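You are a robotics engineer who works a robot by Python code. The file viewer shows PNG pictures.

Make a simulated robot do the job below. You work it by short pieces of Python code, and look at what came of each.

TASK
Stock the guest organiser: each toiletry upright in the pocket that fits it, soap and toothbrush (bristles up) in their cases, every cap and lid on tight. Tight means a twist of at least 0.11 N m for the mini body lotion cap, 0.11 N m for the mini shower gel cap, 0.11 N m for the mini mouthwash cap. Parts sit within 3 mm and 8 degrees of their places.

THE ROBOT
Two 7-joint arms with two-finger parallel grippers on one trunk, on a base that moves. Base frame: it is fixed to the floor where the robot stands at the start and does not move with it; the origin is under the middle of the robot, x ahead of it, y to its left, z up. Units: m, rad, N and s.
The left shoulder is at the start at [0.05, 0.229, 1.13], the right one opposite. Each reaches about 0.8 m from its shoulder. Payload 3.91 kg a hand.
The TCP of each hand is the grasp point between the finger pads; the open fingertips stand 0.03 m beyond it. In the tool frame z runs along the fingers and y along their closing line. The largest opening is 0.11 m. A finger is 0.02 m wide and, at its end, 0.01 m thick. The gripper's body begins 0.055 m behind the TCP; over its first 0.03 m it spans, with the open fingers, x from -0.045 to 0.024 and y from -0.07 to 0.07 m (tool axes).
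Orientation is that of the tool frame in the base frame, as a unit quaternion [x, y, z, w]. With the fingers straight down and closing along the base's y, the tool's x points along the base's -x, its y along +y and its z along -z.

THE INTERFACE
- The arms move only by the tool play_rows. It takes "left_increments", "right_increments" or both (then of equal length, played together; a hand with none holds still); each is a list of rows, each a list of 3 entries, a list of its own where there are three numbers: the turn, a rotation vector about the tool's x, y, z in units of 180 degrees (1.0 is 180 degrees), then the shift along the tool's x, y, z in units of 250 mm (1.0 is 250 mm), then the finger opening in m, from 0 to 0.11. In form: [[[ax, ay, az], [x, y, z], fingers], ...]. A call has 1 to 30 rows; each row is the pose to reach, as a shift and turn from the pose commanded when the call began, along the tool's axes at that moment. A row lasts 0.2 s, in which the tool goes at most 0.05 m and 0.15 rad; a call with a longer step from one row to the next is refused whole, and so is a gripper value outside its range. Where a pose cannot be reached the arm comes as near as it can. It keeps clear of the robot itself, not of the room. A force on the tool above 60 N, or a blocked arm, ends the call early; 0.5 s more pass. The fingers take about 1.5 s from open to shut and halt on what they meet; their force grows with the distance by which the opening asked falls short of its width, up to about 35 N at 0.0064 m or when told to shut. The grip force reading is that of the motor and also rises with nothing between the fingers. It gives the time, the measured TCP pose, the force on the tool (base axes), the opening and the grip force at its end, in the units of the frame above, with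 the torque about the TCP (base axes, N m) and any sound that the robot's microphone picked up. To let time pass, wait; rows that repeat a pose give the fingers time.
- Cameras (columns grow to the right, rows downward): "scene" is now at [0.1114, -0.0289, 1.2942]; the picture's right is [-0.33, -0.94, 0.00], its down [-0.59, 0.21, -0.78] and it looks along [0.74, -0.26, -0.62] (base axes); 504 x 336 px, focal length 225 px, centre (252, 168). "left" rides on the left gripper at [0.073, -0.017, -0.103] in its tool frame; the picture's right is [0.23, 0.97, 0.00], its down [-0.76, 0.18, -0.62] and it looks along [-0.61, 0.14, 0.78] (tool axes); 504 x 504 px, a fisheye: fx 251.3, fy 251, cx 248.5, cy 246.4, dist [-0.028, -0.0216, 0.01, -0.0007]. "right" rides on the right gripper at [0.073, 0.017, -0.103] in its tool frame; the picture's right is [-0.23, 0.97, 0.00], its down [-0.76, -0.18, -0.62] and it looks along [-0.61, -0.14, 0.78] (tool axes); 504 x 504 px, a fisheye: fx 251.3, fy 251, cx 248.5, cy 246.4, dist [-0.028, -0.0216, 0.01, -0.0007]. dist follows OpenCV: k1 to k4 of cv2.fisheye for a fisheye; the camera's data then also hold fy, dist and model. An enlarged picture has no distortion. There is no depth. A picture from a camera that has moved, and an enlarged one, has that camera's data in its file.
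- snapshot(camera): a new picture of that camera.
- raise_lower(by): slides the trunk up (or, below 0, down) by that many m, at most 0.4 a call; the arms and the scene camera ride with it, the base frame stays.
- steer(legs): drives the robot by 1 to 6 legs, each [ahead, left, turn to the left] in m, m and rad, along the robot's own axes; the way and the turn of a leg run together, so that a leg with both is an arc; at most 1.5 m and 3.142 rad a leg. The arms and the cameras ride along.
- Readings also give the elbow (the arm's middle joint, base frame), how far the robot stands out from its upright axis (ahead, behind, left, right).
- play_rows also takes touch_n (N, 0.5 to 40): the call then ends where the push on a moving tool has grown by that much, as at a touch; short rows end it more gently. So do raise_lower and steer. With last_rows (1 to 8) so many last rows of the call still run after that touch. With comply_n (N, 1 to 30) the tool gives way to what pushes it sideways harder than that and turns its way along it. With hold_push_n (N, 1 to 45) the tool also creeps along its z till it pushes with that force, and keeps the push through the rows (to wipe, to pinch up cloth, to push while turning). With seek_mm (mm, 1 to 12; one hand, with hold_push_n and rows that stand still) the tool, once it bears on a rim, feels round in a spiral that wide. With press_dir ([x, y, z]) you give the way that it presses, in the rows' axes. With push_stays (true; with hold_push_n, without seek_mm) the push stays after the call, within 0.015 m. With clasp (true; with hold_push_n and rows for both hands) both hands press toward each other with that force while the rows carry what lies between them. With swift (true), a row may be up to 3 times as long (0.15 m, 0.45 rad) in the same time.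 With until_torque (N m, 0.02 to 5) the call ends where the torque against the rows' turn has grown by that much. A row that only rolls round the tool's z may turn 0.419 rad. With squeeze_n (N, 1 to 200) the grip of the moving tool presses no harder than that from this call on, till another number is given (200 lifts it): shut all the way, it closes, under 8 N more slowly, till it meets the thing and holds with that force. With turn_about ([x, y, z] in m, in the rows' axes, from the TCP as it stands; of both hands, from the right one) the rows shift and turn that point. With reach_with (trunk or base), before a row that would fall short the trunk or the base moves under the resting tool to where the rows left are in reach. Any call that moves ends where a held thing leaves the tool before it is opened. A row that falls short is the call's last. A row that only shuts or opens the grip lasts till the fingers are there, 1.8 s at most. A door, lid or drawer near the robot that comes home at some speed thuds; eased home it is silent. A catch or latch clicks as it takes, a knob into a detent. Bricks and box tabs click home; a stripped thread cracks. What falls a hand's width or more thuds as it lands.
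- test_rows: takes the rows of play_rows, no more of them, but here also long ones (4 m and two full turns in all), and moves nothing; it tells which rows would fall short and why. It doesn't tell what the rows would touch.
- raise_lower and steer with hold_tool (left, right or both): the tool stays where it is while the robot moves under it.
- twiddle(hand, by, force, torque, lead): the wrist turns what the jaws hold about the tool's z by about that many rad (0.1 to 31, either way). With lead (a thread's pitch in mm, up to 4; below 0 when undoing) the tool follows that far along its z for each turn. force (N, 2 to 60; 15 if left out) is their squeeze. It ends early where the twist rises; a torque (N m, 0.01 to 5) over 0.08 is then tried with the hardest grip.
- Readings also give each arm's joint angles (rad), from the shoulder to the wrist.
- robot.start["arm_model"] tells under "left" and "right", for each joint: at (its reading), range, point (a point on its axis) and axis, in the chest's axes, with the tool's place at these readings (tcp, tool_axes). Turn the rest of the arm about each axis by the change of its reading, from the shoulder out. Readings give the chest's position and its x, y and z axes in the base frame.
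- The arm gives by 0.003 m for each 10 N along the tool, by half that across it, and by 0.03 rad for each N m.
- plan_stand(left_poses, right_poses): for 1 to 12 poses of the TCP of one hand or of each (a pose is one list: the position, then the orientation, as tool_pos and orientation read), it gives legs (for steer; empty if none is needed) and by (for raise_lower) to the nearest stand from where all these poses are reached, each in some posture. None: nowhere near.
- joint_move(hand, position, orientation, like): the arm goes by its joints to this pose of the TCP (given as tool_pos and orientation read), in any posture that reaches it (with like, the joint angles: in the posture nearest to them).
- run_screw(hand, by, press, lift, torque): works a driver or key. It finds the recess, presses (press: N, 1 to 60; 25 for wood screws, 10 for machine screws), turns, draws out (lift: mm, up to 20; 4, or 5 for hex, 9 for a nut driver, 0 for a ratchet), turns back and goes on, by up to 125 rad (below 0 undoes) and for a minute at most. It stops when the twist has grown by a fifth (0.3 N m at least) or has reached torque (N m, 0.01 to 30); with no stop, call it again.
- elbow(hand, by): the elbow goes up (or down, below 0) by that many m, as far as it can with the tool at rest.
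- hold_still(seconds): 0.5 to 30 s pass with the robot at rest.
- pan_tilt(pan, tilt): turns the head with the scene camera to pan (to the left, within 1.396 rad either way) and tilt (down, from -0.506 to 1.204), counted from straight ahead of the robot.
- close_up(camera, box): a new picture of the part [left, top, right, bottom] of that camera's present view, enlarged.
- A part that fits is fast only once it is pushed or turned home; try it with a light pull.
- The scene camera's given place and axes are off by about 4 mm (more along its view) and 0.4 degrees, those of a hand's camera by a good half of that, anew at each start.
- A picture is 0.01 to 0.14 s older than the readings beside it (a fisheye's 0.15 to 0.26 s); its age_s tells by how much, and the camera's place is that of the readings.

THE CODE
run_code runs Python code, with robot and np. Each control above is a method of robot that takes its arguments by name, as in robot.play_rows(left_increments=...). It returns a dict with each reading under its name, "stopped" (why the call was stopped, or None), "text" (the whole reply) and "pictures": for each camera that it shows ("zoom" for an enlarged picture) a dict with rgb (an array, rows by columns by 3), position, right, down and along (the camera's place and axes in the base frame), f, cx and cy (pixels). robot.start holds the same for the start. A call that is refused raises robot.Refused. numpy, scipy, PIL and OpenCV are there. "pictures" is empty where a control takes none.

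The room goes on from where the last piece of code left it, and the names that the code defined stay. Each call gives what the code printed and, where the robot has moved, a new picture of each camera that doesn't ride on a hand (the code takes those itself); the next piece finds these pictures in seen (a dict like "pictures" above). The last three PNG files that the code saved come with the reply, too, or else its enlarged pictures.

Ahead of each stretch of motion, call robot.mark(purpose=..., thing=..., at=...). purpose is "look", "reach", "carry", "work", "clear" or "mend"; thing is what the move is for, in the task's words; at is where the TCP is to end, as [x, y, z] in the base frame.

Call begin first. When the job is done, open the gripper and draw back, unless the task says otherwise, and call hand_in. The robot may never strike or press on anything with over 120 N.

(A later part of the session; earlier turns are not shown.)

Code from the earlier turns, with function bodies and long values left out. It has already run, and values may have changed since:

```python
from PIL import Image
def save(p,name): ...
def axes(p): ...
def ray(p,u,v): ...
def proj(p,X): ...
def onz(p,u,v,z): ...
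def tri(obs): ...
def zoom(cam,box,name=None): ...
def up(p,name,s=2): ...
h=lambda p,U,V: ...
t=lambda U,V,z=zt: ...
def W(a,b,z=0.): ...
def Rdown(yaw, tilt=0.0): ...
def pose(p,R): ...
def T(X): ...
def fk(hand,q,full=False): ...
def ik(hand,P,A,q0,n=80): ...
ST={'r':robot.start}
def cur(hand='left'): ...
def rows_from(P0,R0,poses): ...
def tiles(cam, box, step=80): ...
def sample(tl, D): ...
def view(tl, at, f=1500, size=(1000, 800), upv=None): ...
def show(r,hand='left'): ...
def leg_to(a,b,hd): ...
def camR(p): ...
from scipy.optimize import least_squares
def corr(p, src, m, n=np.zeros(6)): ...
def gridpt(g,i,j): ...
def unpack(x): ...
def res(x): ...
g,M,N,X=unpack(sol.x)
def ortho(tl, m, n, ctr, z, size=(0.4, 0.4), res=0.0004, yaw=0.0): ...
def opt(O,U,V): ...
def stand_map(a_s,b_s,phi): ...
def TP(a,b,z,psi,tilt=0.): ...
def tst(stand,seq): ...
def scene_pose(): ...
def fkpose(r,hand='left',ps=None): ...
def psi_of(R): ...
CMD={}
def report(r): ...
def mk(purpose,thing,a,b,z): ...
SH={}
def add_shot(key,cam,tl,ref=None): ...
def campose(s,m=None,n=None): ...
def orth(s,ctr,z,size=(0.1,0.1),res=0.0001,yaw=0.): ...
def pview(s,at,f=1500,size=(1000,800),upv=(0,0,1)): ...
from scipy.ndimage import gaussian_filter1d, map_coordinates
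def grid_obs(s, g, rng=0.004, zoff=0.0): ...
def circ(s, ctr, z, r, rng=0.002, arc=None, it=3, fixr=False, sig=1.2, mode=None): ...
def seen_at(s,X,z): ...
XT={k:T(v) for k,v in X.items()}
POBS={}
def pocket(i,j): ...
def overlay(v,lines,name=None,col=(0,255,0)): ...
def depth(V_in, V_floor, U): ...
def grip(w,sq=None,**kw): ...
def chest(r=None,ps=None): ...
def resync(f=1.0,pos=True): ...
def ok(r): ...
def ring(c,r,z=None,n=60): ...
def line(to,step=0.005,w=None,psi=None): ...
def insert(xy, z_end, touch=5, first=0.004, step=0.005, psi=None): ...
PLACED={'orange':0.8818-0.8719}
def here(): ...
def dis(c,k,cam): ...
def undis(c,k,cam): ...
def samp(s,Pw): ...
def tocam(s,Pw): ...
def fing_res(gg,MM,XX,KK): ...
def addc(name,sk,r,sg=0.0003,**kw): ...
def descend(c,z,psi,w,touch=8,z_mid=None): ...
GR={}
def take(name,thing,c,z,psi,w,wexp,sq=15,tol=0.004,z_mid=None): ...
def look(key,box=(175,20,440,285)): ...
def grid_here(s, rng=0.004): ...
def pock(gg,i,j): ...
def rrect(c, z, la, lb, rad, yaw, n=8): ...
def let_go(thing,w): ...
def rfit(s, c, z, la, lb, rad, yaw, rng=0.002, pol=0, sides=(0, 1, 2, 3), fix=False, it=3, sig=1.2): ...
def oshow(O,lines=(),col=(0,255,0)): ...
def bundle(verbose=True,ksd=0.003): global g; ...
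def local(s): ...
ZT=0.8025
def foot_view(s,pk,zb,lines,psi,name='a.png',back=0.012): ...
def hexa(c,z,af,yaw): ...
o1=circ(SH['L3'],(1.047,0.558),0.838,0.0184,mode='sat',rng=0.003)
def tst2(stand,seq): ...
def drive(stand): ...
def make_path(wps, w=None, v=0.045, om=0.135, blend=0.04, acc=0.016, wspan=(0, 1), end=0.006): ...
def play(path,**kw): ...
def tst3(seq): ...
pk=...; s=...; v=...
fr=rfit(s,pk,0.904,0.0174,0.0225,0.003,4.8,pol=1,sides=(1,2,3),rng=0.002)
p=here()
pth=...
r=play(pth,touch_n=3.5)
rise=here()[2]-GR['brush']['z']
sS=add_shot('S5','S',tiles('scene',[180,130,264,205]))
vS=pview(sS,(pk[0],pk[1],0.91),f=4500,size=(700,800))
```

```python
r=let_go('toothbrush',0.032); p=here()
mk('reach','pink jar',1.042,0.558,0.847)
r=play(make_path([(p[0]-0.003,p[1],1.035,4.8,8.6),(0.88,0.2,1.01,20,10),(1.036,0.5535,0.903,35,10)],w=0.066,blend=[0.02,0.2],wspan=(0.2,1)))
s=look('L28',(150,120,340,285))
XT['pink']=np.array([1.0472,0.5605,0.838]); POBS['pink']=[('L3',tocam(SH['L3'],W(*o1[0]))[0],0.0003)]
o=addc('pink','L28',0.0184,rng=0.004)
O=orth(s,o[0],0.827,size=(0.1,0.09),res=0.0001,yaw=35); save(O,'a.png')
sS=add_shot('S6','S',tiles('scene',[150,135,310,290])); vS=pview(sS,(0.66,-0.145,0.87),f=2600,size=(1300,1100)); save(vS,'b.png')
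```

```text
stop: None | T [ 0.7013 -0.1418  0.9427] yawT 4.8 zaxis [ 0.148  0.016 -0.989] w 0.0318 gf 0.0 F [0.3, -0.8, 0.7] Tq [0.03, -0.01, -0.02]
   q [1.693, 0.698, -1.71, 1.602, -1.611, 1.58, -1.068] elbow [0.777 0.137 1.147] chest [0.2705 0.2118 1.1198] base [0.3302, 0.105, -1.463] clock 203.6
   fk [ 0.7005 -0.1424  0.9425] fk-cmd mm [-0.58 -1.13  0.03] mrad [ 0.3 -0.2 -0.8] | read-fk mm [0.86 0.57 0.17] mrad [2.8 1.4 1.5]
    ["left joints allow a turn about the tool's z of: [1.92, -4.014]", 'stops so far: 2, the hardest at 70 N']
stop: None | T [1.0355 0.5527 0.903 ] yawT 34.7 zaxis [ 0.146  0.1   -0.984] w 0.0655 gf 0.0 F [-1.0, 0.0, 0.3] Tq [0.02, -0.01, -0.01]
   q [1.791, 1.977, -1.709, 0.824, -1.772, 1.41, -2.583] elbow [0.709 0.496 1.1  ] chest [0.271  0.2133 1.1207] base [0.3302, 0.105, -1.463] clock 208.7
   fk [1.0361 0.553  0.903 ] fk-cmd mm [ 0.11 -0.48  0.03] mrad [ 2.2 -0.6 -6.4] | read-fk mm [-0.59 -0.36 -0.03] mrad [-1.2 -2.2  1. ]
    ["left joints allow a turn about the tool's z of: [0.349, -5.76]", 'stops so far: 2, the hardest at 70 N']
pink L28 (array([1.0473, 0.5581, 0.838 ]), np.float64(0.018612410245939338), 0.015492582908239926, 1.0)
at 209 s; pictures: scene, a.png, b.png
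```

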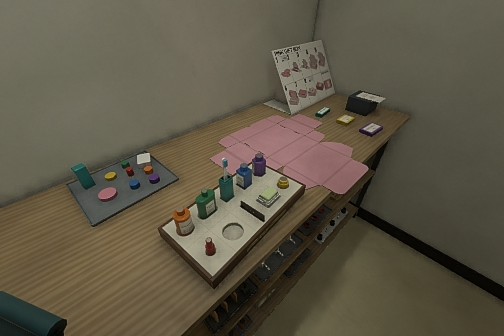

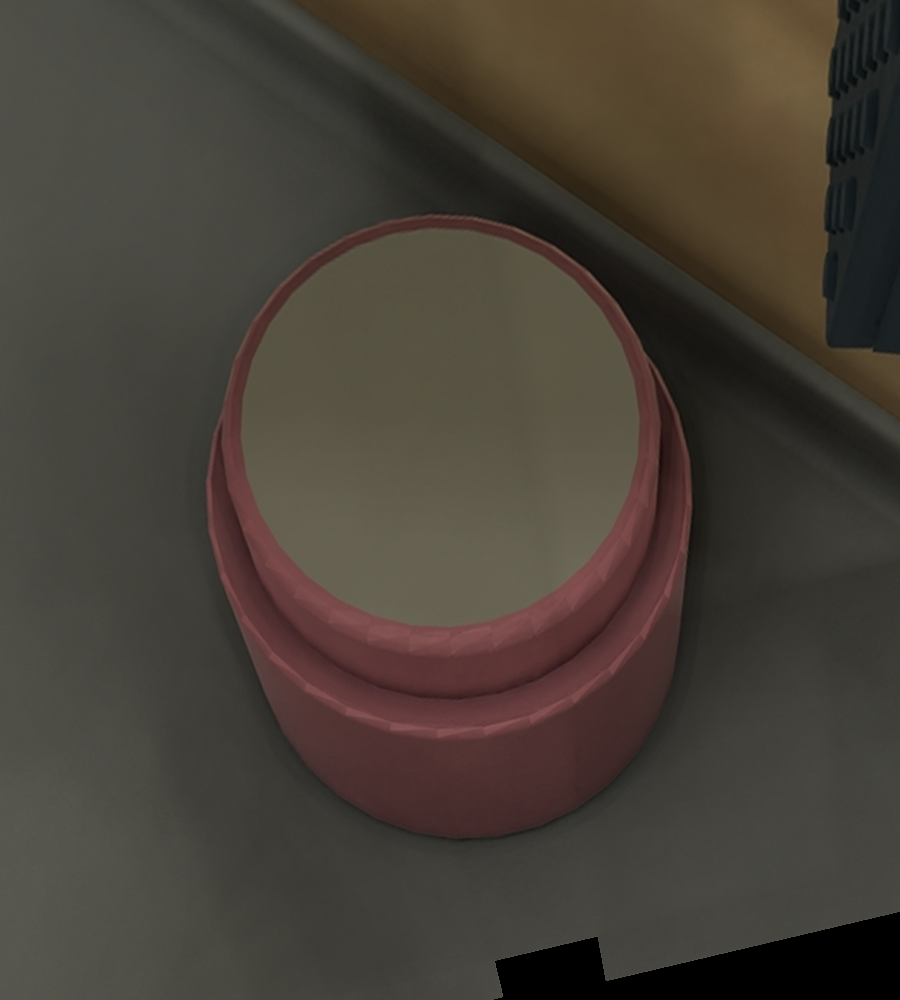

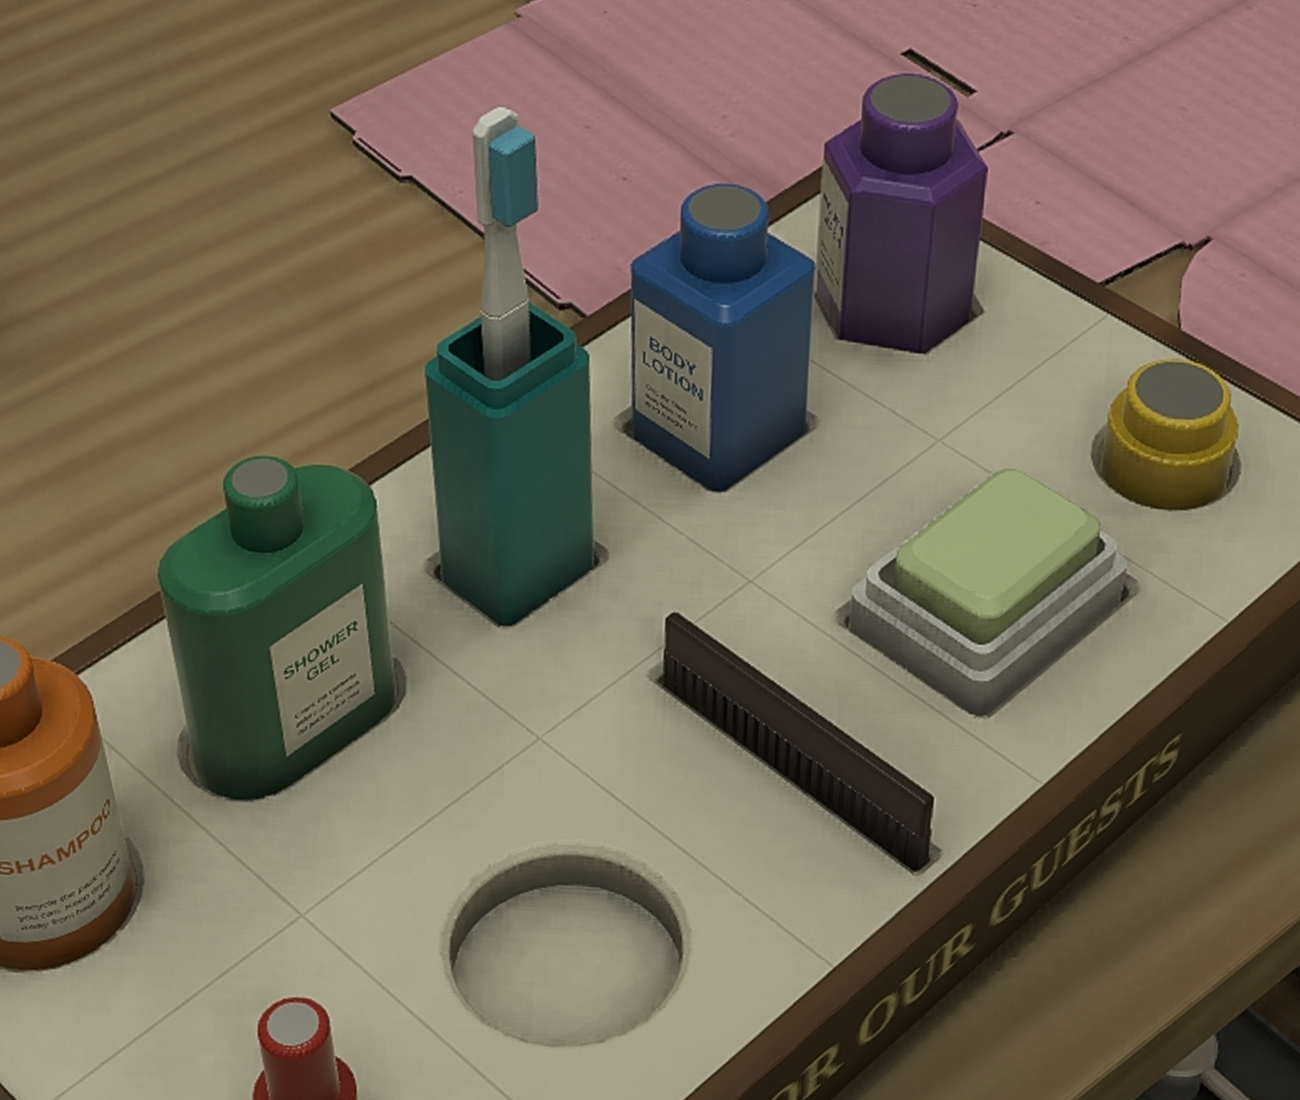

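```python
c=o[0]; u35=np.array([np.cos(np.radians(35)),np.sin(np.radians(35))]); t=c[:2]-0.0045*u35
mk('reach','pink jar',t[0],t[1],0.8487)
r=play(make_path([(t[0]-0.002,t[1]-0.0014,0.885,35,10),(t[0],t[1],0.8487,35,10)],w=0.064,v=0.02,blend=0.008),touch_n=8)
if ok(r):
    r=grip(0.0,14); GR['pink']=dict(P=ST['fk'][0].copy(),R=ST['fk'][1],z=T(ST['fk'][0])[2],c=c)
    if abs(r['left_width']-0.048)<0.003:
        pk=pocket(1,1)+[-0.0003,-0.0005,0]; u40=np.array([np.cos(np.radians(40)),np.sin(np.radians(40))]); t2=pk[:2]-0.0045*u40; mk('carry','pink jar',t2[0],t2[1],0.888)
        r=play(make_path([(t[0],t[1],0.915,35,10),(0.86,0.25,0.97,38,10),(t2[0],t2[1],0.978,40,10),(t2[0],t2[1],0.888,40,10)],blend=[0.03,0.15,0.035]))
        if ok(r):
            s=look('L29',(110,70,380,290)); P,R=s['ref']; gg=grid_here(s); pk=pock(gg,1,1); print('pocket',pk,'tool',T(P))
            zb=ZT+T(P)[2]-GR['pink']['z']; zt_=c[2]+T(P)[2]-GR['pink']['z']; o=circ(s,pk,zt_,0.0186,mode='sat',rng=0.003); print('neck',o)
            foot_view(s,pk,zb,[ring(pk,0.0267),ring(pk,0.024,zb)],40,back=0.008)
            sS=add_shot('S7','S',tiles('scene',[190,195,274,251])); vS=pview(sS,pk+[0,0,0.012],f=6000,size=(900,700))
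            overlay(vS,[ring(pocket(1,1),0.0267),ring(pocket(1,1),0.024,zb)],'b.png')
```

```text
stop: None | T [1.0436 0.5545 0.8487] yawT 35.0 zaxis [ 0.142  0.103 -0.985] w 0.0639 gf 0.1 F [0.9, 0.7, 1.0] Tq [0.0, 0.0, -0.02]
   q [1.951, 1.925, -1.99, 0.689, -1.696, 1.279, -2.625] elbow [0.725 0.485 1.078] chest [0.2713 0.2117 1.1192] base [0.3302, 0.105, -1.463] clock 211.9
   fk [1.0437 0.555  0.8489] fk-cmd mm [ 0.08 -0.46  0.19] mrad [ 3.1 -0.7  0.4] | read-fk mm [-0.12 -0.5  -0.19] mrad [-0.   1.3  0.4]
    ["left joints allow a turn about the tool's z of: [0.349, -5.585]", 'stops so far: 2, the hardest at 70 N']
stop: None | T [1.0436 0.5545 0.8488] yawT 35.0 zaxis [ 0.142  0.103 -0.985] w 0.0471 gf 11.0 F [-0.6, 1.0, 0.5] Tq [0.01, 0.01, -0.02]
   q [1.951, 1.925, -1.99, 0.689, -1.696, 1.279, -2.625] elbow [0.725 0.485 1.078] chest [0.2713 0.2117 1.1192] base [0.3302, 0.105, -1.463] clock 213.0
   fk [1.0437 0.555  0.8489] fk-cmd mm [ 0.09 -0.46  0.21] mrad [ 3.1 -0.8  0.5] | read-fk mm [-0.13 -0.51 -0.11] mrad [0.  1.3 0.4]
    ["left joints allow a turn about the tool's z of: [0.349, -5.585]", 'stops so far: 2, the hardest at 70 N']
stop: None | T [ 0.6062 -0.0834  0.8887] yawT 39.8 zaxis [ 0.13   0.109 -0.985] w 0.047 gf 13.9 F [0.7, -0.2, -0.2] Tq [0.04, 0.02, -0.03]
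   q [1.559, 0.665, -1.689, 1.897, -1.641, 1.627, -0.119] elbow [0.77  0.125 1.109] chest [0.2701 0.2125 1.1158] base [0.3302, 0.105, -1.463] clock 217.9
   fk [ 0.6061 -0.0825  0.8878] fk-cmd mm [ 0.63 -0.35 -0.24] mrad [-0.7  0.8 -4.1] | read-fk mm [ 0.1  -0.98  0.94] mrad [-1.5  2.5  0.7]
    ["left joints allow a turn about the tool's z of: [2.793, -3.142]", 'stops so far: 2, the hardest at 70 N']
grid here: n 20 5 shift mm [-0.3  -0.38 -2.52] yaw 4.78 rms mm 0.058
pocket [ 0.6089 -0.0791  0.8321] tool [ 0.6061 -0.0825  0.8878]
neck (array([ 0.6093, -0.0797,  0.8769]), np.float64(0.018522344326067353), 0.04302124056115482, 1.0)
at 218 s; pictures: scene, a.png, b.png
```

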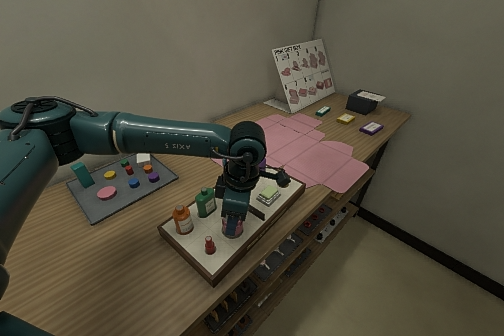

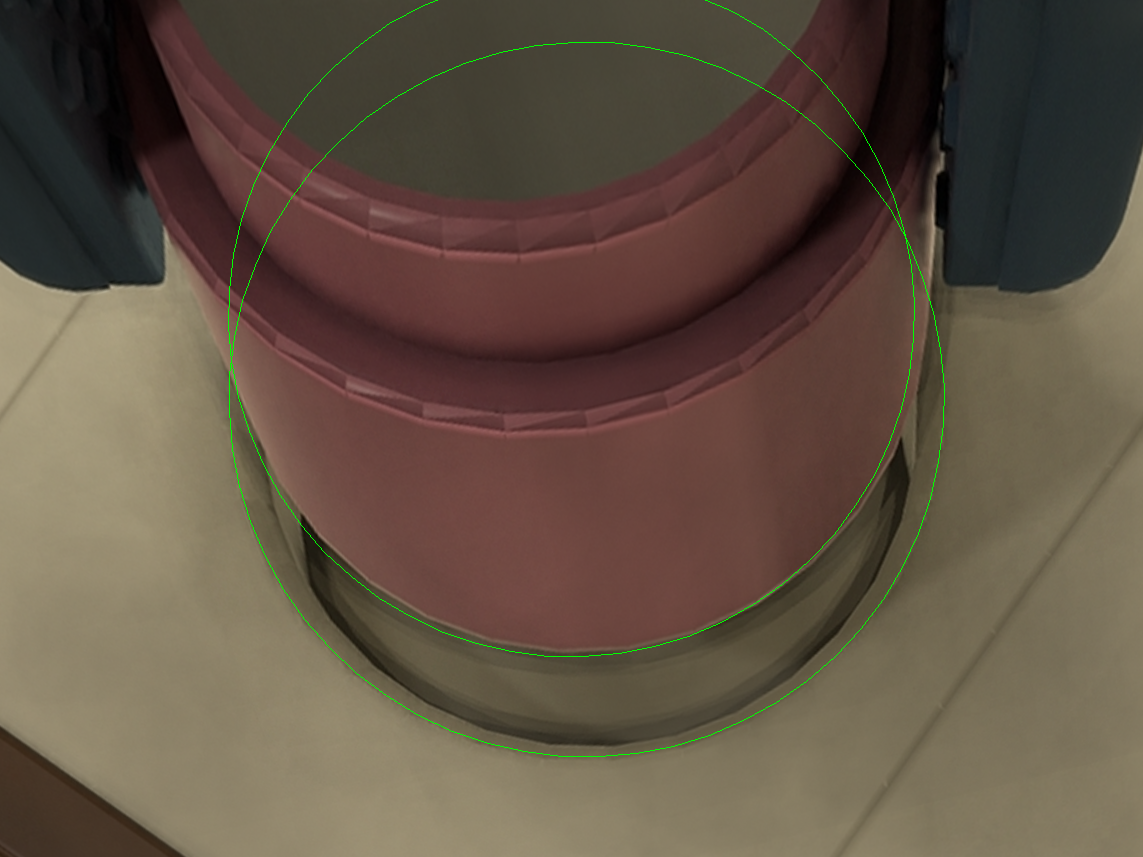

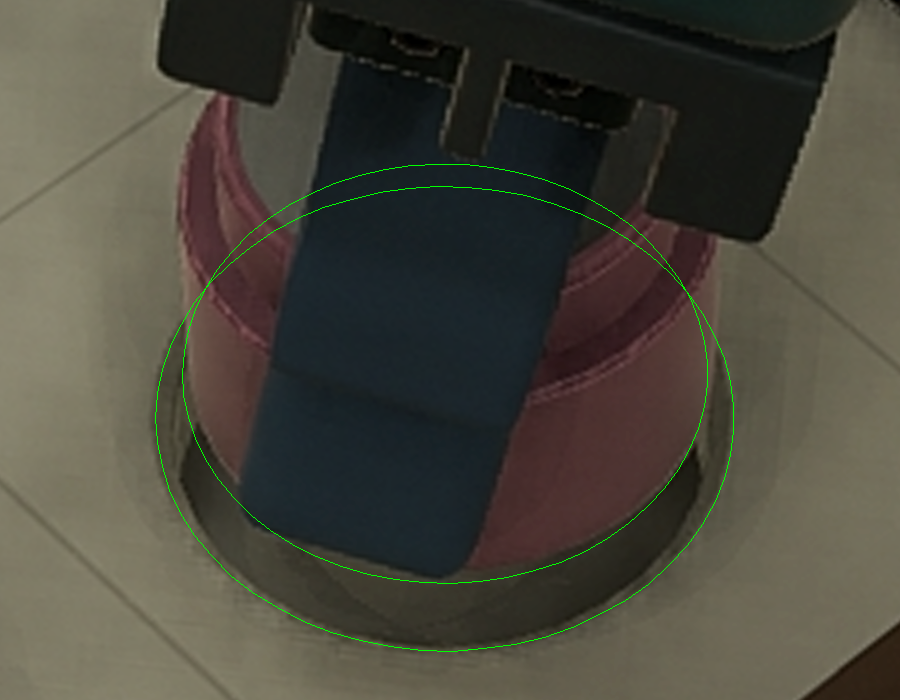

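```python
p=here(); tx,ty=p[0]+0.0003,p[1]+0.0007; mk('carry','pink jar',tx,ty,0.868)
r=insert((tx,ty),0.861,touch=8,first=0.002,step=0.004); rise=here()[2]-GR['pink']['z']; print('rise',rise)
if r['stopped'] and abs(rise-0.019)<0.002:
    PLACED['pink']=rise
    r=let_go('pink jar',0.064); p=here(); c=XT['c_pink']
    mk('reach','pink jar lid',c[0],c[1],0.836)
    r=play(make_path([(p[0],p[1],0.965,40,10),(0.80,0.04,0.96,40,4),(c[0],c[1],0.88,40,0)],blend=[0.025,0.1]))
    s=look('L30',(50,60,350,285))
    save(pview(s,(1.0,0.04,0.81),f=900,size=(1500,1000)),'a.png')
```

```text
stop: stopped in row 8 (left hand): the force on the tool changed by as much as was asked; the commanded pose now lies on the row's line, as far along as the tool got | T [ 0.605  -0.0822  0.8681] yawT 39.8 zaxis [ 0.133  0.108 -0.985] w 0.047 gf 13.5 F [-0.2, 0.1, 0.1] Tq [-0.01, -0.04, 0.04]
   q [1.522, 0.66, -1.709, 1.888, -1.682, 1.595, -0.115] elbow [0.768 0.125 1.102] chest [0.2701 0.2125 1.1157] base [0.3302, 0.105, -1.463] clock 220.2
   fk [ 0.6057 -0.0821  0.8676] fk-cmd mm [-0.07 -0.69  6.57] mrad [-1.7  0.4 -2.8] | read-fk mm [-0.73 -0.11  0.53] mrad [-1.1  0.2 -0.8]
    ["left joints allow a turn about the tool's z of: [2.793, -3.142]", 'stops so far: 2, the hardest at 70 N', "stopped in row 8 (left hand): the force on the tool changed by as much as was asked; the commanded pose now lies on the row's line, as far along as the tool got"]
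rise 0.018668663485576054
stop: None | T [ 0.605  -0.0822  0.8681] yawT 39.8 zaxis [ 0.133  0.108 -0.985] w 0.0638 gf 0.0 F [-0.2, -0.7, 0.8] Tq [0.01, 0.01, 0.0]
   q [1.522, 0.66, -1.709, 1.888, -1.682, 1.595, -0.115] elbow [0.768 0.125 1.102] chest [0.2701 0.2125 1.1158] base [0.3302, 0.105, -1.463] clock 220.7
   fk [ 0.6057 -0.0822  0.8677] fk-cmd mm [-0.04 -0.77  0.09] mrad [-1.7  0.4 -2.8] | read-fk mm [-0.76 -0.02  0.44] mrad [-1.2  0.2 -0.8]
    ["left joints allow a turn about the tool's z of: [2.793, -3.142]", 'stops so far: 2, the hardest at 70 N']
stop: None | T [0.9778 0.0869 0.8789] yawT 39.8 zaxis [ 0.006  0.001 -1.   ] w 0.0638 gf 0.1 F [-0.1, 0.6, 0.1] Tq [0.04, -0.01, -0.03]
   q [1.459, 1.335, -1.581, 1.255, -1.562, 1.445, -1.433] elbow [0.804 0.33  1.11 ] chest [0.2705 0.2126 1.1174] base [0.3302, 0.105, -1.463] clock 224.2
   fk [0.9784 0.0867 0.8805] fk-cmd mm [ 0.52 -0.6   0.54] mrad [-1.8 -5.1 -1.8] | read-fk mm [-0.68  0.15 -1.64] mrad [ 3.1 -1.1 -1. ]
    ["left joints allow a turn about the tool's z of: [1.571, -4.363]", 'stops so far: 2, the hardest at 70 N']
at 224 s; pictures: scene, a.png
```

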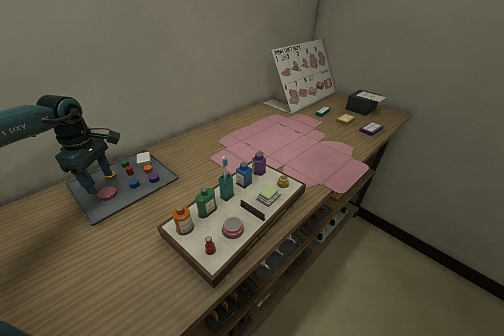

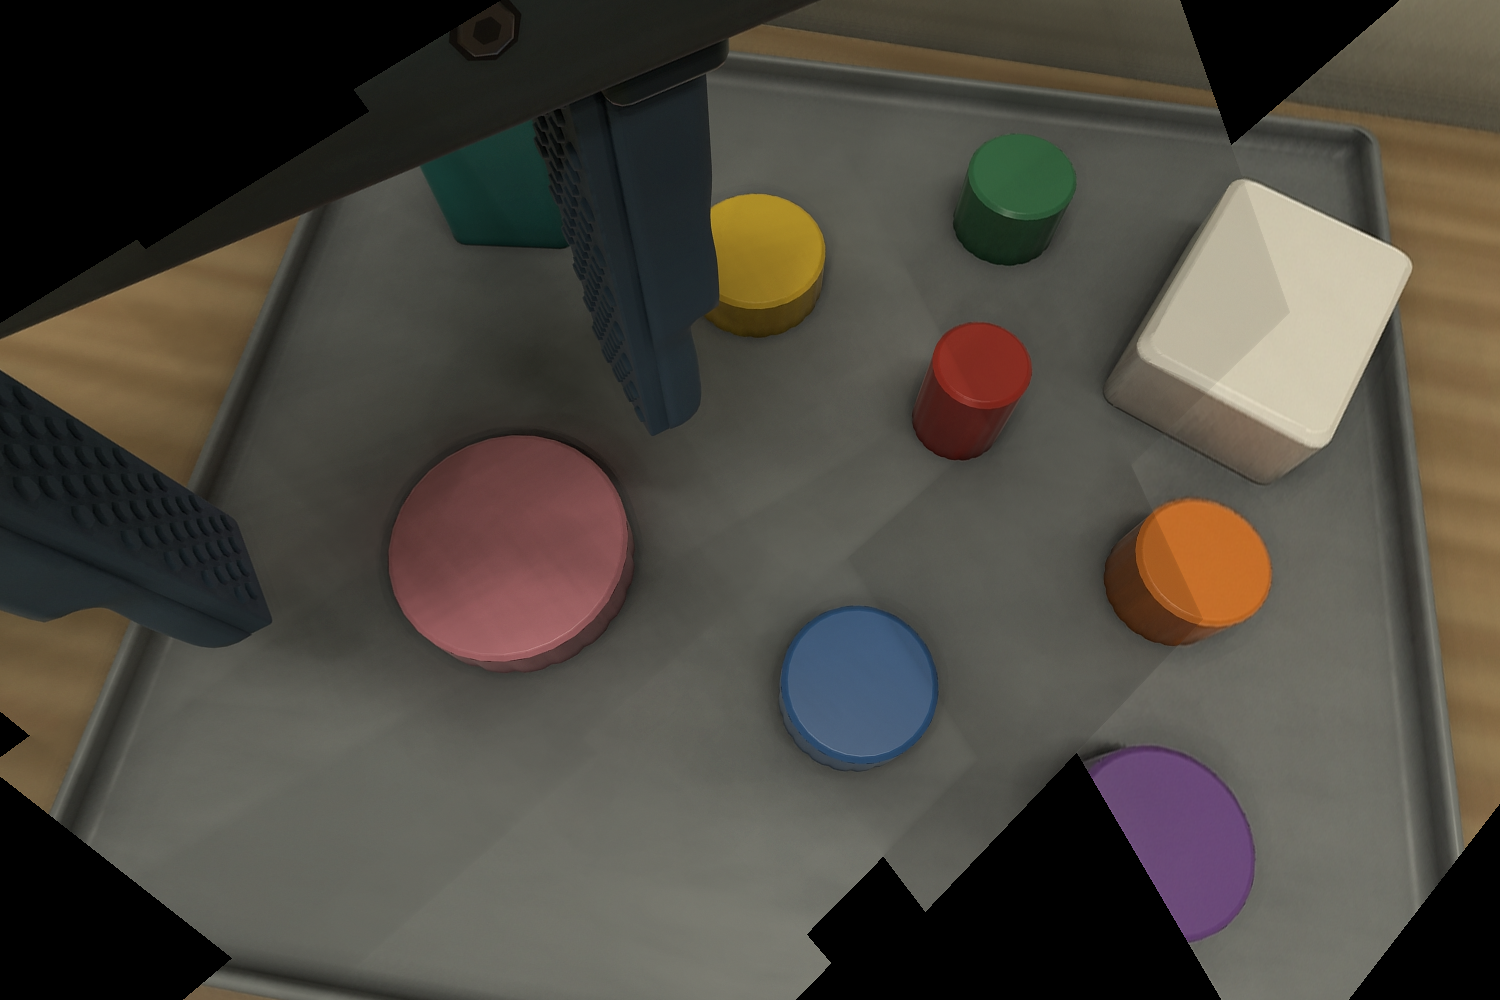

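```python
def cylfit(s,c,r,zb,zt,rng=0.0025,free=(0,1,2,4),it=3,mode='sat',arc=None,ch=0.0008,dbg=False):
    # upright cylinder from its outline in one view; x = a,b,r,zb,zt
    x=np.array([c[0],c[1],r,zb,zt],float); o=T(campose(s)[0]); z0=(zb+zt)/2
    def circles(x):
        out=[]
        for z,rr in ((x[3],x[2]),(x[4]-ch,x[2]),(x[4],x[2]-ch)):
            k=(o[2]-z0)/(o[2]-z); out.append((o[:2]+(x[:2]-o[:2])*k,rr*k))
        return out
    for k in range(it):
        cs=circles(x); an=np.radians(np.arange(0,360,3.)); Nn=np.c_[np.cos(an),np.sin(an)]
        H=np.array([Nn@cc+rr for cc,rr in cs]); j=H.argmax(0); Q=np.array([cs[i][0]+cs[i][1]*n for i,n in zip(j,Nn)])
        d=cs[1][0]-cs[0][0]; L_=np.linalg.norm(d); e=(cs[0][1]-cs[1][1])/L_
        if abs(e)<0.95:
            for sg in(1,-1):
                n=d/L_*e+sg*np.array([-d[1],d[0]])/L_*np.sqrt(1-e*e); m=max(2,int(L_/0.0007))
                for t in np.linspace(0.05,0.95,m): Q=np.vstack([Q,(1-t)*(cs[0][0]+cs[0][1]*n)+t*(cs[1][0]+cs[1][1]*n)]); Nn=np.vstack([Nn,n])
        if arc is not None:
            kp=arc(np.degrees(np.arctan2(Nn[:,1],Nn[:,0]))); Q,Nn=Q[kp],Nn[kp]
        tt=np.arange(-rng,rng+1e-9,0.00005); QQ=Q[:,None,:]+Nn[:,None,:]*tt[None,:,None]
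        I=samp(s,QQ[...,0:1]*W(1,0)+QQ[...,1:2]*W(0,1)+[0,0,z0]).astype(float); okk=I.sum(2).min(1)>3; sg_=2.5 if s['cam']=='L' else 6
        if mode=='sat':
            C=I/(I.sum(2,keepdims=True)+15)*300; D=np.linalg.norm(gaussian_filter1d(C,sg_,axis=1,order=1),axis=2)
        else: D=np.linalg.norm(gaussian_filter1d(I,sg_,axis=1,order=1),axis=2)
        j=D.argmax(1); E=Q+Nn*tt[j][:,None]; okk&=(j>1)&(j<len(tt)-2)
        def f(y):
            xx=x.copy(); xx[list(free)]=y
            return np.r_[((E*Nn).sum(1)-np.max([Nn@cc+rr for cc,rr in circles(xx)],axis=0))[okk]*1e3,(y-x[list(free)])*30]
        so=least_squares(f,x[list(free)],loss='soft_l1' if k==0 else 'cauchy',f_scale=0.12,x_scale=1e-3); x[list(free)]=so.x; rng=max(rng*0.55,0.0006)
    e=np.abs(so.fun[:-len(free)])
    return x,round(float(np.sqrt(np.mean(e[e<0.3]**2))),3),round(float((e<0.3).sum()/len(Q)),2)
CAP={}
for n_,r0 in dict(pink=0.024,blue=0.0138,red=0.0098,green=0.0113,orange=0.0125,yel=0.0155,purple=0.0155).items():
    c=XT['c_'+n_]
    for sk in ('L30','L25'):
        f=cylfit(SH[sk],c,r0,ZT,c[2]); print(n_,sk,f)
        if sk=='L30': CAP[n_]=f[0]
```

```text
pink L30 (array([0.9798, 0.0859, 0.0242, 0.8025, 0.815 ]), 0.098, 0.96)
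pink L25 (array([0.9797, 0.0862, 0.0242, 0.8025, 0.8151]), 0.107, 0.94)
blue L30 (array([0.9647, 0.0123, 0.0146, 0.8025, 0.8199]), 0.068, 0.94)
blue L25 (array([0.9645, 0.0129, 0.0144, 0.8025, 0.8202]), 0.09, 0.89)
red L30 (array([ 1.0311, -0.0017,  0.0099,  0.8025,  0.8286]), 0.087, 0.99)
red L25 (array([ 1.0306, -0.0008,  0.0096,  0.8025,  0.8288]), 0.113, 0.97)
green L30 (array([ 1.0882, -0.0073,  0.0125,  0.8025,  0.8188]), 0.109, 0.78)
green L25 (array([ 1.0874, -0.0064,  0.0123,  0.8025,  0.8203]), 0.116, 0.89)
orange L30 (array([ 1.0009, -0.0498,  0.013 ,  0.8025,  0.8208]), 0.127, 0.94)
orange L25 (array([ 1.0007, -0.049 ,  0.0129,  0.8025,  0.8207]), 0.149, 0.85)
yel L30 (array([1.0596, 0.0503, 0.0161, 0.8025, 0.8154]), 0.114, 0.86)
yel L25 (array([1.0591, 0.051 , 0.0159, 0.8025, 0.8158]), 0.116, 0.82)
purple L30 (array([ 0.9476, -0.0437,  0.0161,  0.8025,  0.8194]), 0.075, 0.51)
purple L25 (array([ 0.9475, -0.0425,  0.0158,  0.8025,  0.8204]), 0.111, 0.89)
at 224 s; pictures: none, as the robot has not moved
```

```python
sS=add_shot('S8','S',tiles('scene',[150,135,310,290])); gS=grid_here(sS); dS=T(gS[:3]-g[:3])
NECK={}; IJ=dict(orange=(0,0),green=(1,0),blue=(3,0),purple=(4,0),red=(0,1),pink=(1,1),yel=(4,1)); RD=dict(orange=0.007,green=0.0059,blue=0.0086,purple=0.0101,red=0.0048,pink=0.0185,yel=0.0108)
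ZN=dict(orange=0.8951,green=0.8991,blue=0.8932,purple=0.8895,red=0.861,pink=0.838,yel=0.8382)
for n_ in IJ:
    z=ZN[n_]+PLACED[n_]; pk=pock(gS,*IJ[n_]); o=circ(sS,pk,z+dS[2],RD[n_],mode='sat',rng=0.003,sig=3); NECK[n_]=np.r_[o[0][:2]-dS[:2],z]; print(n_,NECK[n_],'off pocket mm',((o[0]-pk)[:2]*1e3).round(2),o[1:])
c=CAP['pink']
if take('c_pink','pink jar lid',c,0.8345,40,0.062,0.048,sq=30):
    n=NECK['pink']; zh=GR['c_pink']['z']+(n[2]+0.006-ZT); mk('carry','pink jar lid',n[0],n[1],zh)
    r=play(make_path([(c[0],c[1],0.90,40),(0.80,0.04,0.96,40),(n[0],n[1],0.962,40),(n[0],n[1],zh,40)],blend=[0.03,0.1,0.03]))
    if ok(r):
        s=look('L31',(150,90,350,290)); P,R=s['ref']; gg=grid_here(s); print('tool',T(P))
        zb=ZT+T(P)[2]-GR['c_pink']['z']
        foot_view(s,n,zb,[ring(n,0.024,0.8275+PLACED['pink']-0.001),ring(n,0.024,zb),ring(n,0.024,zb+0.0118)],40,back=0.008)
        sS=add_shot('S9','S',tiles('scene',[190,190,274,246])); vS=pview(sS,n,f=6000,size=(900,700))
        overlay(vS,[ring(n+dS,0.024,0.8275+PLACED['pink']-0.001),ring(n+dS,0.024,zb)],'b.png')
```

```text
grid here: n 39 18 shift mm [0.04 0.69 0.38] yaw 4.80 rms mm 0.021
orange [ 0.6937 -0.0023  0.905 ] off pocket mm [ 1.14 -0.82] (np.float64(0.006878223583271416), 0.05440366918063763, 1.0)
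green [ 0.6991 -0.0719  0.9091] off pocket mm [ 0.75 -0.67] (np.float64(0.005947894968745974), 0.037506105895471875, 1.0)
blue [ 0.7108 -0.2123  0.9025] off pocket mm [ 0.67 -1.47] (np.float64(0.00846174026139157), 0.054799427170742675, 1.0)
purple [ 0.7166 -0.2801  0.8995] off pocket mm [0.6  0.51] (np.float64(0.010047789377198331), 0.05118305378178767, 1.0)
red [ 0.6031 -0.0094  0.8764] off pocket mm [-0.2  -0.49] (np.float64(0.004856132409292769), 0.03461699646824237, 1.0)
pink [ 0.6087 -0.0796  0.8567] off pocket mm [-0.47 -0.91] (np.float64(0.018281214008040975), 0.12488069597547667, 0.9222222222222223)
yel [ 0.6263 -0.288   0.858 ] off pocket mm [-0.5   0.05] (np.float64(0.010067635685929532), 0.12638184853535273, 1.0)
stop: None | T [0.9807 0.0849 0.8345] yawT 39.8 zaxis [ 0.006  0.001 -1.   ] w 0.0624 gf 0.0 F [-0.1, 0.5, -0.5] Tq [0.02, -0.02, 0.01]
   q [1.393, 1.295, -1.649, 1.201, -1.529, 1.318, -1.45] elbow [0.805 0.319 1.101] chest [0.2699 0.2117 1.1194] base [0.3302, 0.105, -1.463] clock 226.4
   fk [0.9801 0.0847 0.8353] fk-cmd mm [ 0.25 -1.14  0.83] mrad [ 0.  -4.5 -2.1] | read-fk mm [ 0.62  0.13 -0.83] mrad [ 1.3 -1.7 -0.6]
    ["left joints allow a turn about the tool's z of: [1.571, -4.363]", 'stops so far: 2, the hardest at 70 N']
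stop: None | T [0.98   0.0863 0.8359] yawT 39.8 zaxis [ 0.006  0.001 -1.   ] w 0.0466 gf 27.4 F [0.3, -0.5, -0.2] Tq [0.0, -0.01, -0.03]
   q [1.393, 1.299, -1.648, 1.206, -1.531, 1.318, -1.447] elbow [0.801 0.321 1.1  ] chest [0.2699 0.2118 1.1194] base [0.3302, 0.105, -1.463] clock 227.3
   fk [0.9799 0.0858 0.8358] fk-cmd mm [ 0.12 -0.09  1.33] mrad [-0.1 -5.9 -0.5] | read-fk mm [0.08 0.54 0.07] mrad [ 1.4 -0.3 -2.3]
    ["left joints allow a turn about the tool's z of: [1.571, -4.363]", 'stops so far: 2, the hardest at 70 N']
stop: None | T [ 0.609  -0.0809  0.8971] yawT 40.0 zaxis [ 0.  0. -1.] w 0.0466 gf 26.7 F [0.3, -0.4, -0.4] Tq [0.0, 0.03, -0.01]
   q [1.546, 0.785, -1.648, 1.963, -1.623, 1.491, -0.171] elbow [0.787 0.16  1.111] chest [0.27   0.2118 1.119 ] base [0.3302, 0.105, -1.463] clock 230.6
   fk [ 0.6087 -0.0802  0.8955] fk-cmd mm [-0.   -0.6  -0.48] mrad [ 1.4 -0.2 -0.8] | read-fk mm [ 0.23 -0.63  1.58] mrad [-1.4  0.2  0. ]
    ["left joints allow a turn about the tool's z of: [2.793, -3.142]", 'stops so far: 2, the hardest at 70 N']
grid here: n 13 4 shift mm [-0.29 -0.3  -2.57] yaw 4.78 rms mm 0.070
tool [ 0.6087 -0.0802  0.8955]
at 231 s; pictures: scene, a.png, b.png
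```

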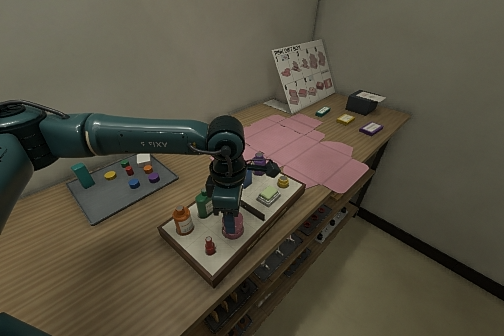

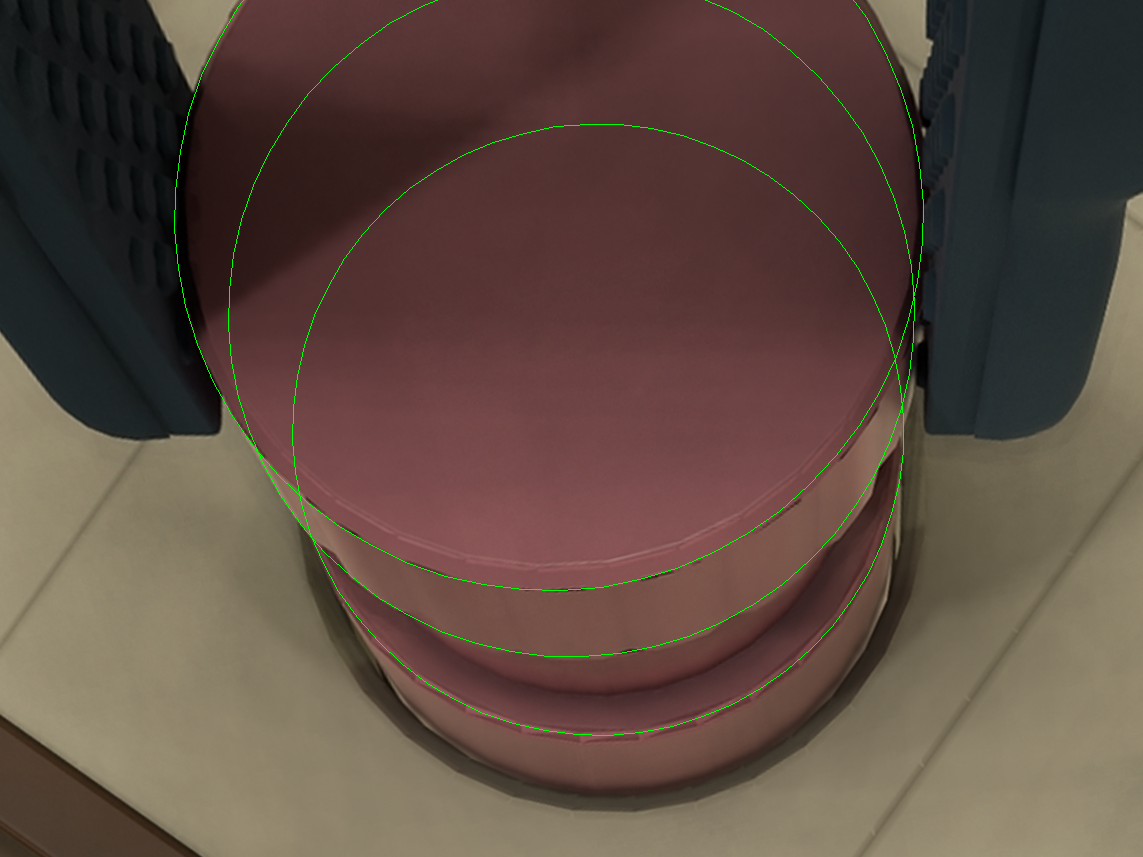

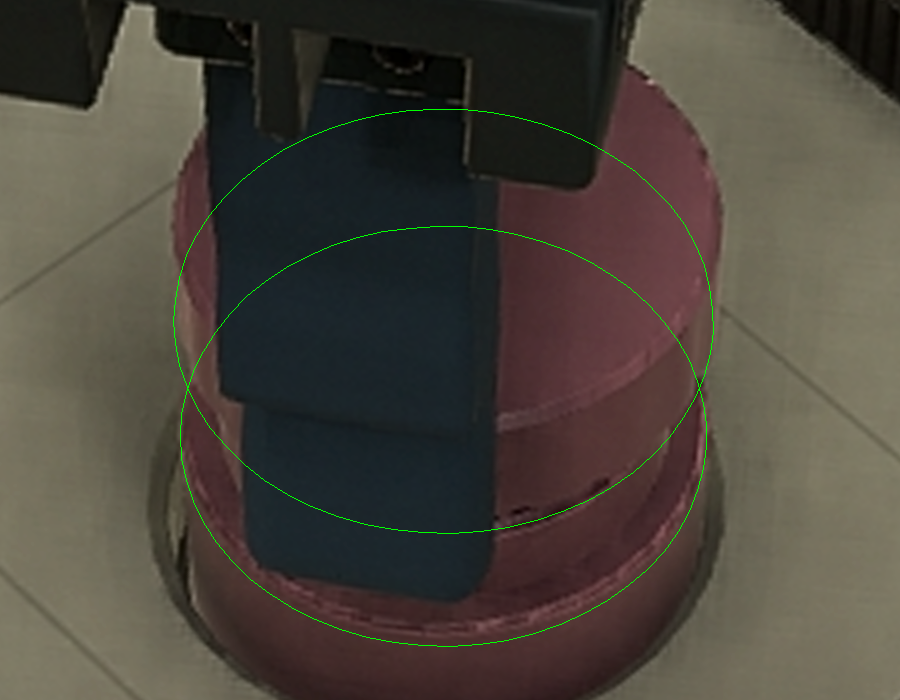

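```python
def stay(n): return [[[0,0,0],[0,0,0],float(CMD['w'])]]*n
def after_free(r):
    # after a call that moved the tool by itself: take the height from the measured pose
    report(r); CMD['P'][2]=ST['fk'][0][2]
def press(F,n=10,**kw):
    r=robot.play_rows(left_increments=stay(n),hold_push_n=F,**kw); after_free(r); print('   mean force',r.get('left_mean force')); return r
p=here(); tx,ty=p[0]-0.0003,p[1]+0.0003; zs=GR['c_pink']['z']+0.8275+PLACED['pink']-ZT; print('seat expected',zs)
mk('carry','pink jar lid',tx,ty,zs)
r=insert((tx,ty),zs-0.004,touch=5,first=0.002,step=0.003); print('above seat mm',(here()[2]-zs)*1e3)
```

```text
seat expected 0.8795002539650552
stop: stopped in row 8 (left hand): the force on the tool changed by as much as was asked; the commanded pose now lies on the row's line, as far along as the tool got | T [ 0.6092 -0.0807  0.8809] yawT 40.0 zaxis [ 0.001 -0.002 -1.   ] w 0.0466 gf 27.8 F [-0.8, 0.2, 1.3] Tq [-0.01, 0.01, 0.02]
   q [1.518, 0.782, -1.662, 1.957, -1.655, 1.468, -0.171] elbow [0.789 0.16  1.106] chest [0.2699 0.2118 1.1189] base [0.3302, 0.105, -1.463] clock 232.8
   fk [ 0.6088 -0.08    0.8809] fk-cmd mm [ 0.38 -0.69  5.4 ] mrad [ 1.3 -1.7 -1.2] | read-fk mm [ 0.4  -0.64 -0.  ] mrad [-3.   0.7  0.4]
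    ["left joints allow a turn about the tool's z of: [2.793, -3.142]", 'stops so far: 2, the hardest at 70 N', "stopped in row 8 (left hand): the force on the tool changed by as much as was asked; the commanded pose now lies on the row's line, as far along as the tool got"]
above seat mm 1.4027330159062101
at 233 s; pictures: scene
```

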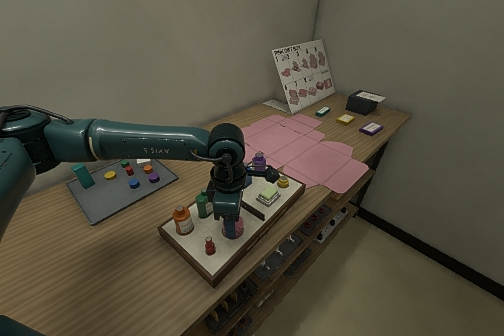

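```python
def seam(key,n,z,r,psi,f=5000,size=(1000,500)):
    u=np.array([np.cos(np.radians(psi+13)),np.sin(np.radians(psi+13))]); at=np.r_[np.array(n[:2])-r*u,z]
    s=add_shot(key,'L',[],ST['fk']) if False else None
    p0=robot.snapshot(camera='left')['pictures']['left']; uv=proj(p0,W(*at))
    s=add_shot(key,'L',tiles('left',[uv[0]-42,uv[1]-42,uv[0]+42,uv[1]+42]),ST['fk']); return pview(s,at,f=f,size=size)['rgb']
A_=seam('t',n,0.847,0.024,40,f=3500)
p=here(); mk('work','pink jar lid',p[0],p[1],zs)
r=press(22,10); print(r['text'][-400:]); print('above seat mm',(here()[2]-zs)*1e3)
B_=seam('t',n,0.847,0.024,40,f=3500)
Image.fromarray(np.vstack([A_,B_])).save('a.png')
```

```text
stop: None | T [ 0.6088 -0.0797  0.8807] yawT 40.0 zaxis [ 0.004 -0.002 -1.   ] w 0.0466 gf 27.0 F [2.5, 4.1, 21.5] Tq [0.13, -0.07, -0.03]
   q [1.513, 0.782, -1.66, 1.955, -1.662, 1.464, -0.173] elbow [0.785 0.16  1.103] chest [0.2702 0.2144 1.1185] base [0.3302, 0.105, -1.463] clock 235.0
   fk [ 0.6086 -0.0804  0.8805] fk-cmd mm [ 0.15 -1.08 -0.42] mrad [-5.1 -2.9 -1.8] | read-fk mm [0.26 0.68 0.22] mrad [ 2.6 -0.9  1. ]
    ["left joints allow a turn about the tool's z of: [2.793, -3.142]", 'heard: snap', 'stops so far: 2, the hardest at 70 N']
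   mean force [2.86, 2.0, 19.47]
joints allow a turn about the tool's z of: [2.793, -3.142]
trunk travel left (down, up): [-0.338, 0.165]
robot x, y, heading: [0.3302, 0.105, -1.463]
stands out: [0.475, 0.295, 0.494, 0.526]
chest position: [0.3295, 0.1022, 1.1185]
chest axes: [[0.1081, -0.9941, 0.0017], [0.9941, 0.1081, 0.0003], [-0.0005, 0.0017, 1.0]]
head pan, tilt: [0.298, 0.67]
heard: snap
stops so far: 2, the hardest at 70 N
above seat mm 0.9818547633944075
at 235 s; pictures: scene, a.png
```

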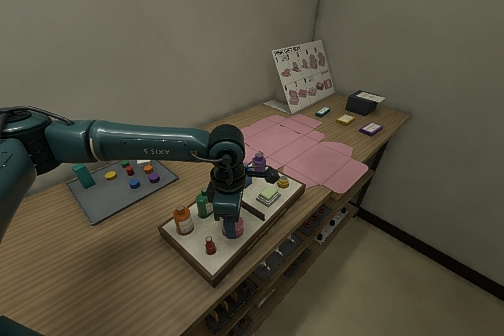

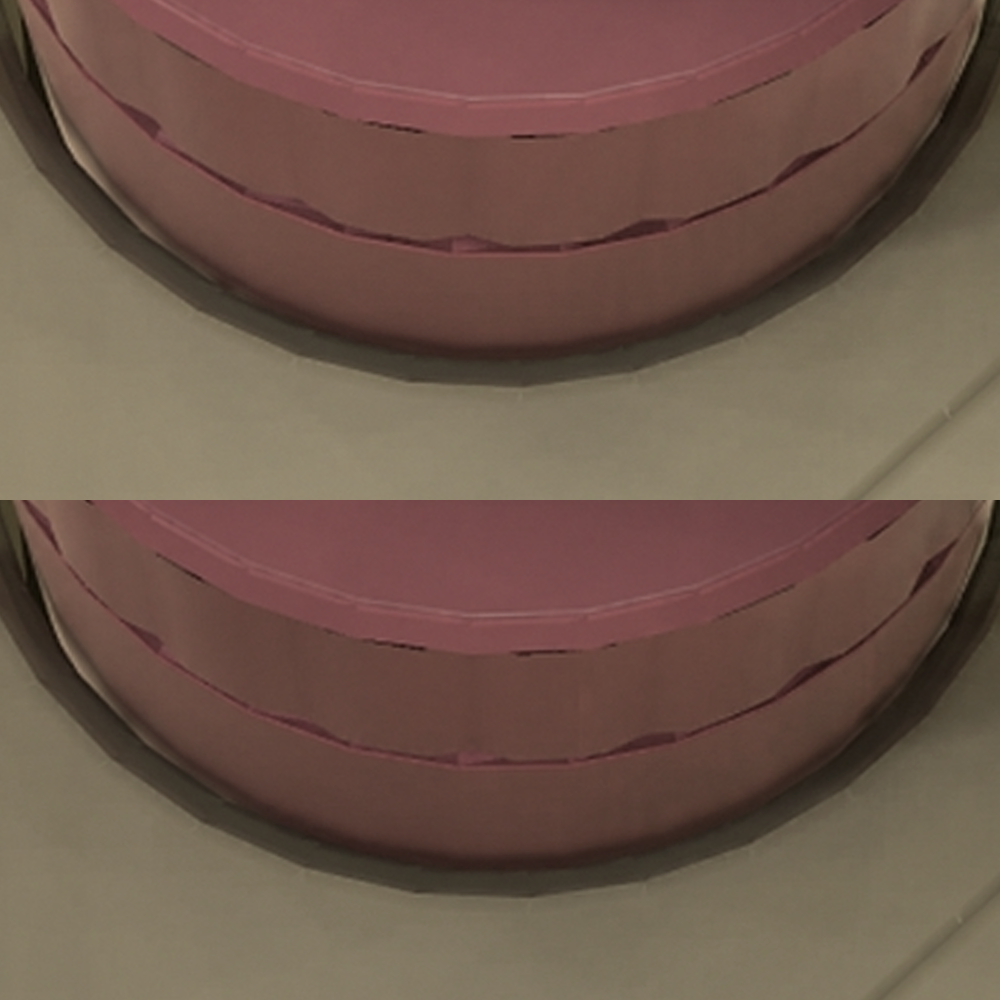

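```python
p=here(); z_home=p[2]; mk('work','pink jar lid',p[0],p[1],p[2]+0.004)
r=play(line((p[0],p[1],p[2]+0.0045),0.0023))
B2=seam('t',n,0.847,0.024,40,f=3500)
Image.fromarray(np.vstack([B_,B2])).save('a.png')
```

```text
stop: None | T [ 0.6088 -0.0796  0.8808] yawT 39.8 zaxis [ 0.008 -0.005 -1.   ] w 0.0466 gf 27.5 F [2.0, 0.7, 12.6] Tq [0.01, -0.07, -0.02]
   q [1.513, 0.784, -1.66, 1.96, -1.663, 1.466, -0.169] elbow [0.785 0.16  1.103] chest [0.2696 0.213  1.1179] base [0.3302, 0.1049, -1.463] clock 235.6
   fk [ 0.6087 -0.0796  0.88  ] fk-cmd mm [ 0.28 -0.3  -4.97] mrad [-3.5 -3.8 -1. ] | read-fk mm [ 0.09 -0.01  0.79] mrad [-1.4 -3.7 -1.8]
    ["left joints allow a turn about the tool's z of: [2.793, -3.142]", 'stops so far: 2, the hardest at 70 N']
at 236 s; pictures: scene, a.png
```

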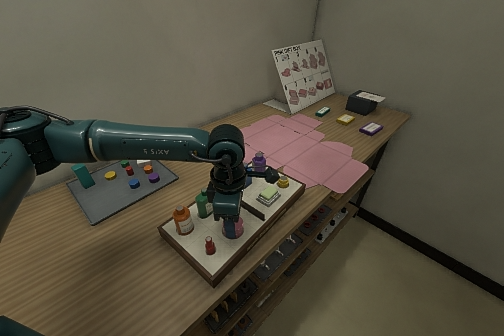

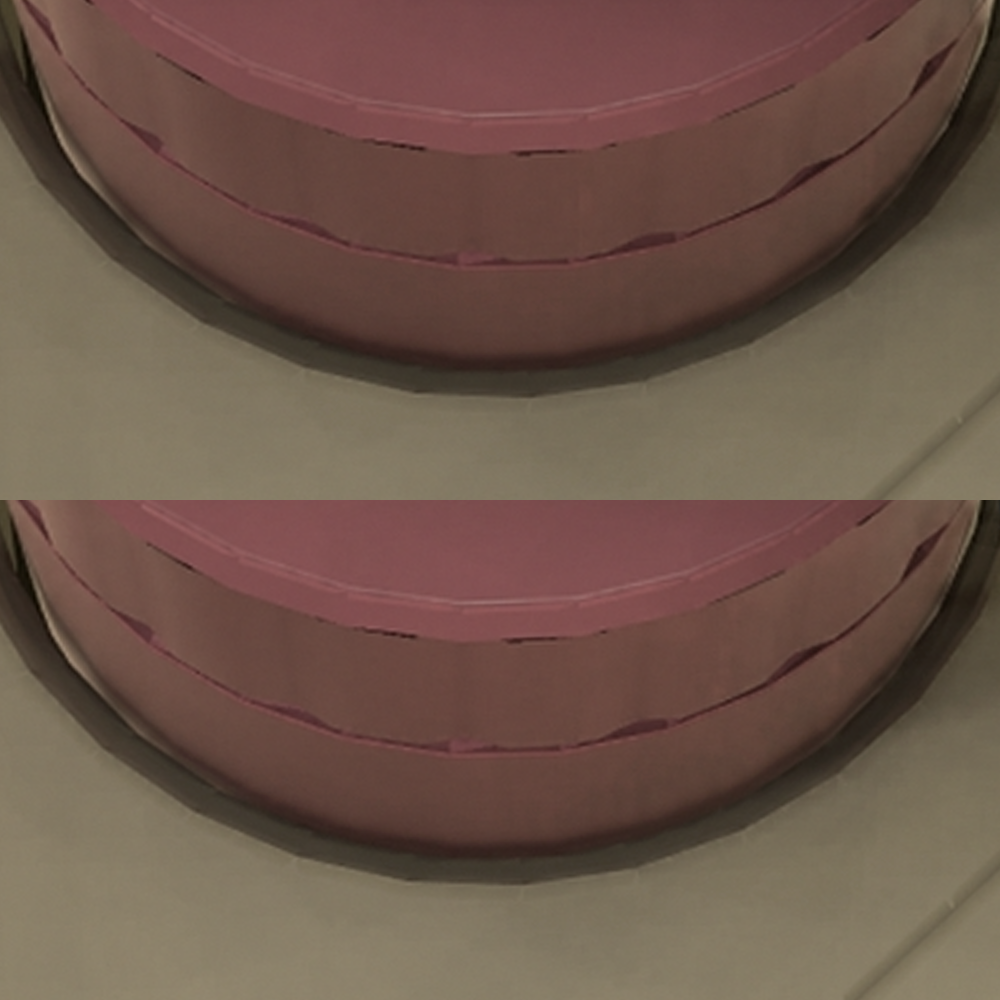

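```python
CMD['P'][2]=0.874; p=here()
r=play(line((p[0],p[1],0.884),0.0034))
B3=seam('t',n,0.847,0.024,40,f=3500)
Image.fromarray(np.vstack([B2,B3])).save('a.png')
```

```text
stop: None | T [ 0.6077 -0.0792  0.8853] yawT 39.7 zaxis [ 0.  0. -1.] w 0.0466 gf 27.8 F [0.3, 0.0, 0.1] Tq [-0.01, 0.02, -0.04]
   q [1.52, 0.785, -1.653, 1.965, -1.649, 1.475, -0.169] elbow [0.786 0.163 1.104] chest [0.2708 0.213  1.1171] base [0.3302, 0.105, -1.463] clock 236.5
   fk [ 0.6074 -0.079   0.8845] fk-cmd mm [-0.99  0.36  0.47] mrad [ 0.3  1.1 -3.2] | read-fk mm [ 0.24 -0.25  0.83] mrad [-0.3 -1.1 -1.5]
    ["left joints allow a turn about the tool's z of: [2.793, -3.142]", 'stops so far: 2, the hardest at 70 N']
at 237 s; pictures: scene, a.png
```

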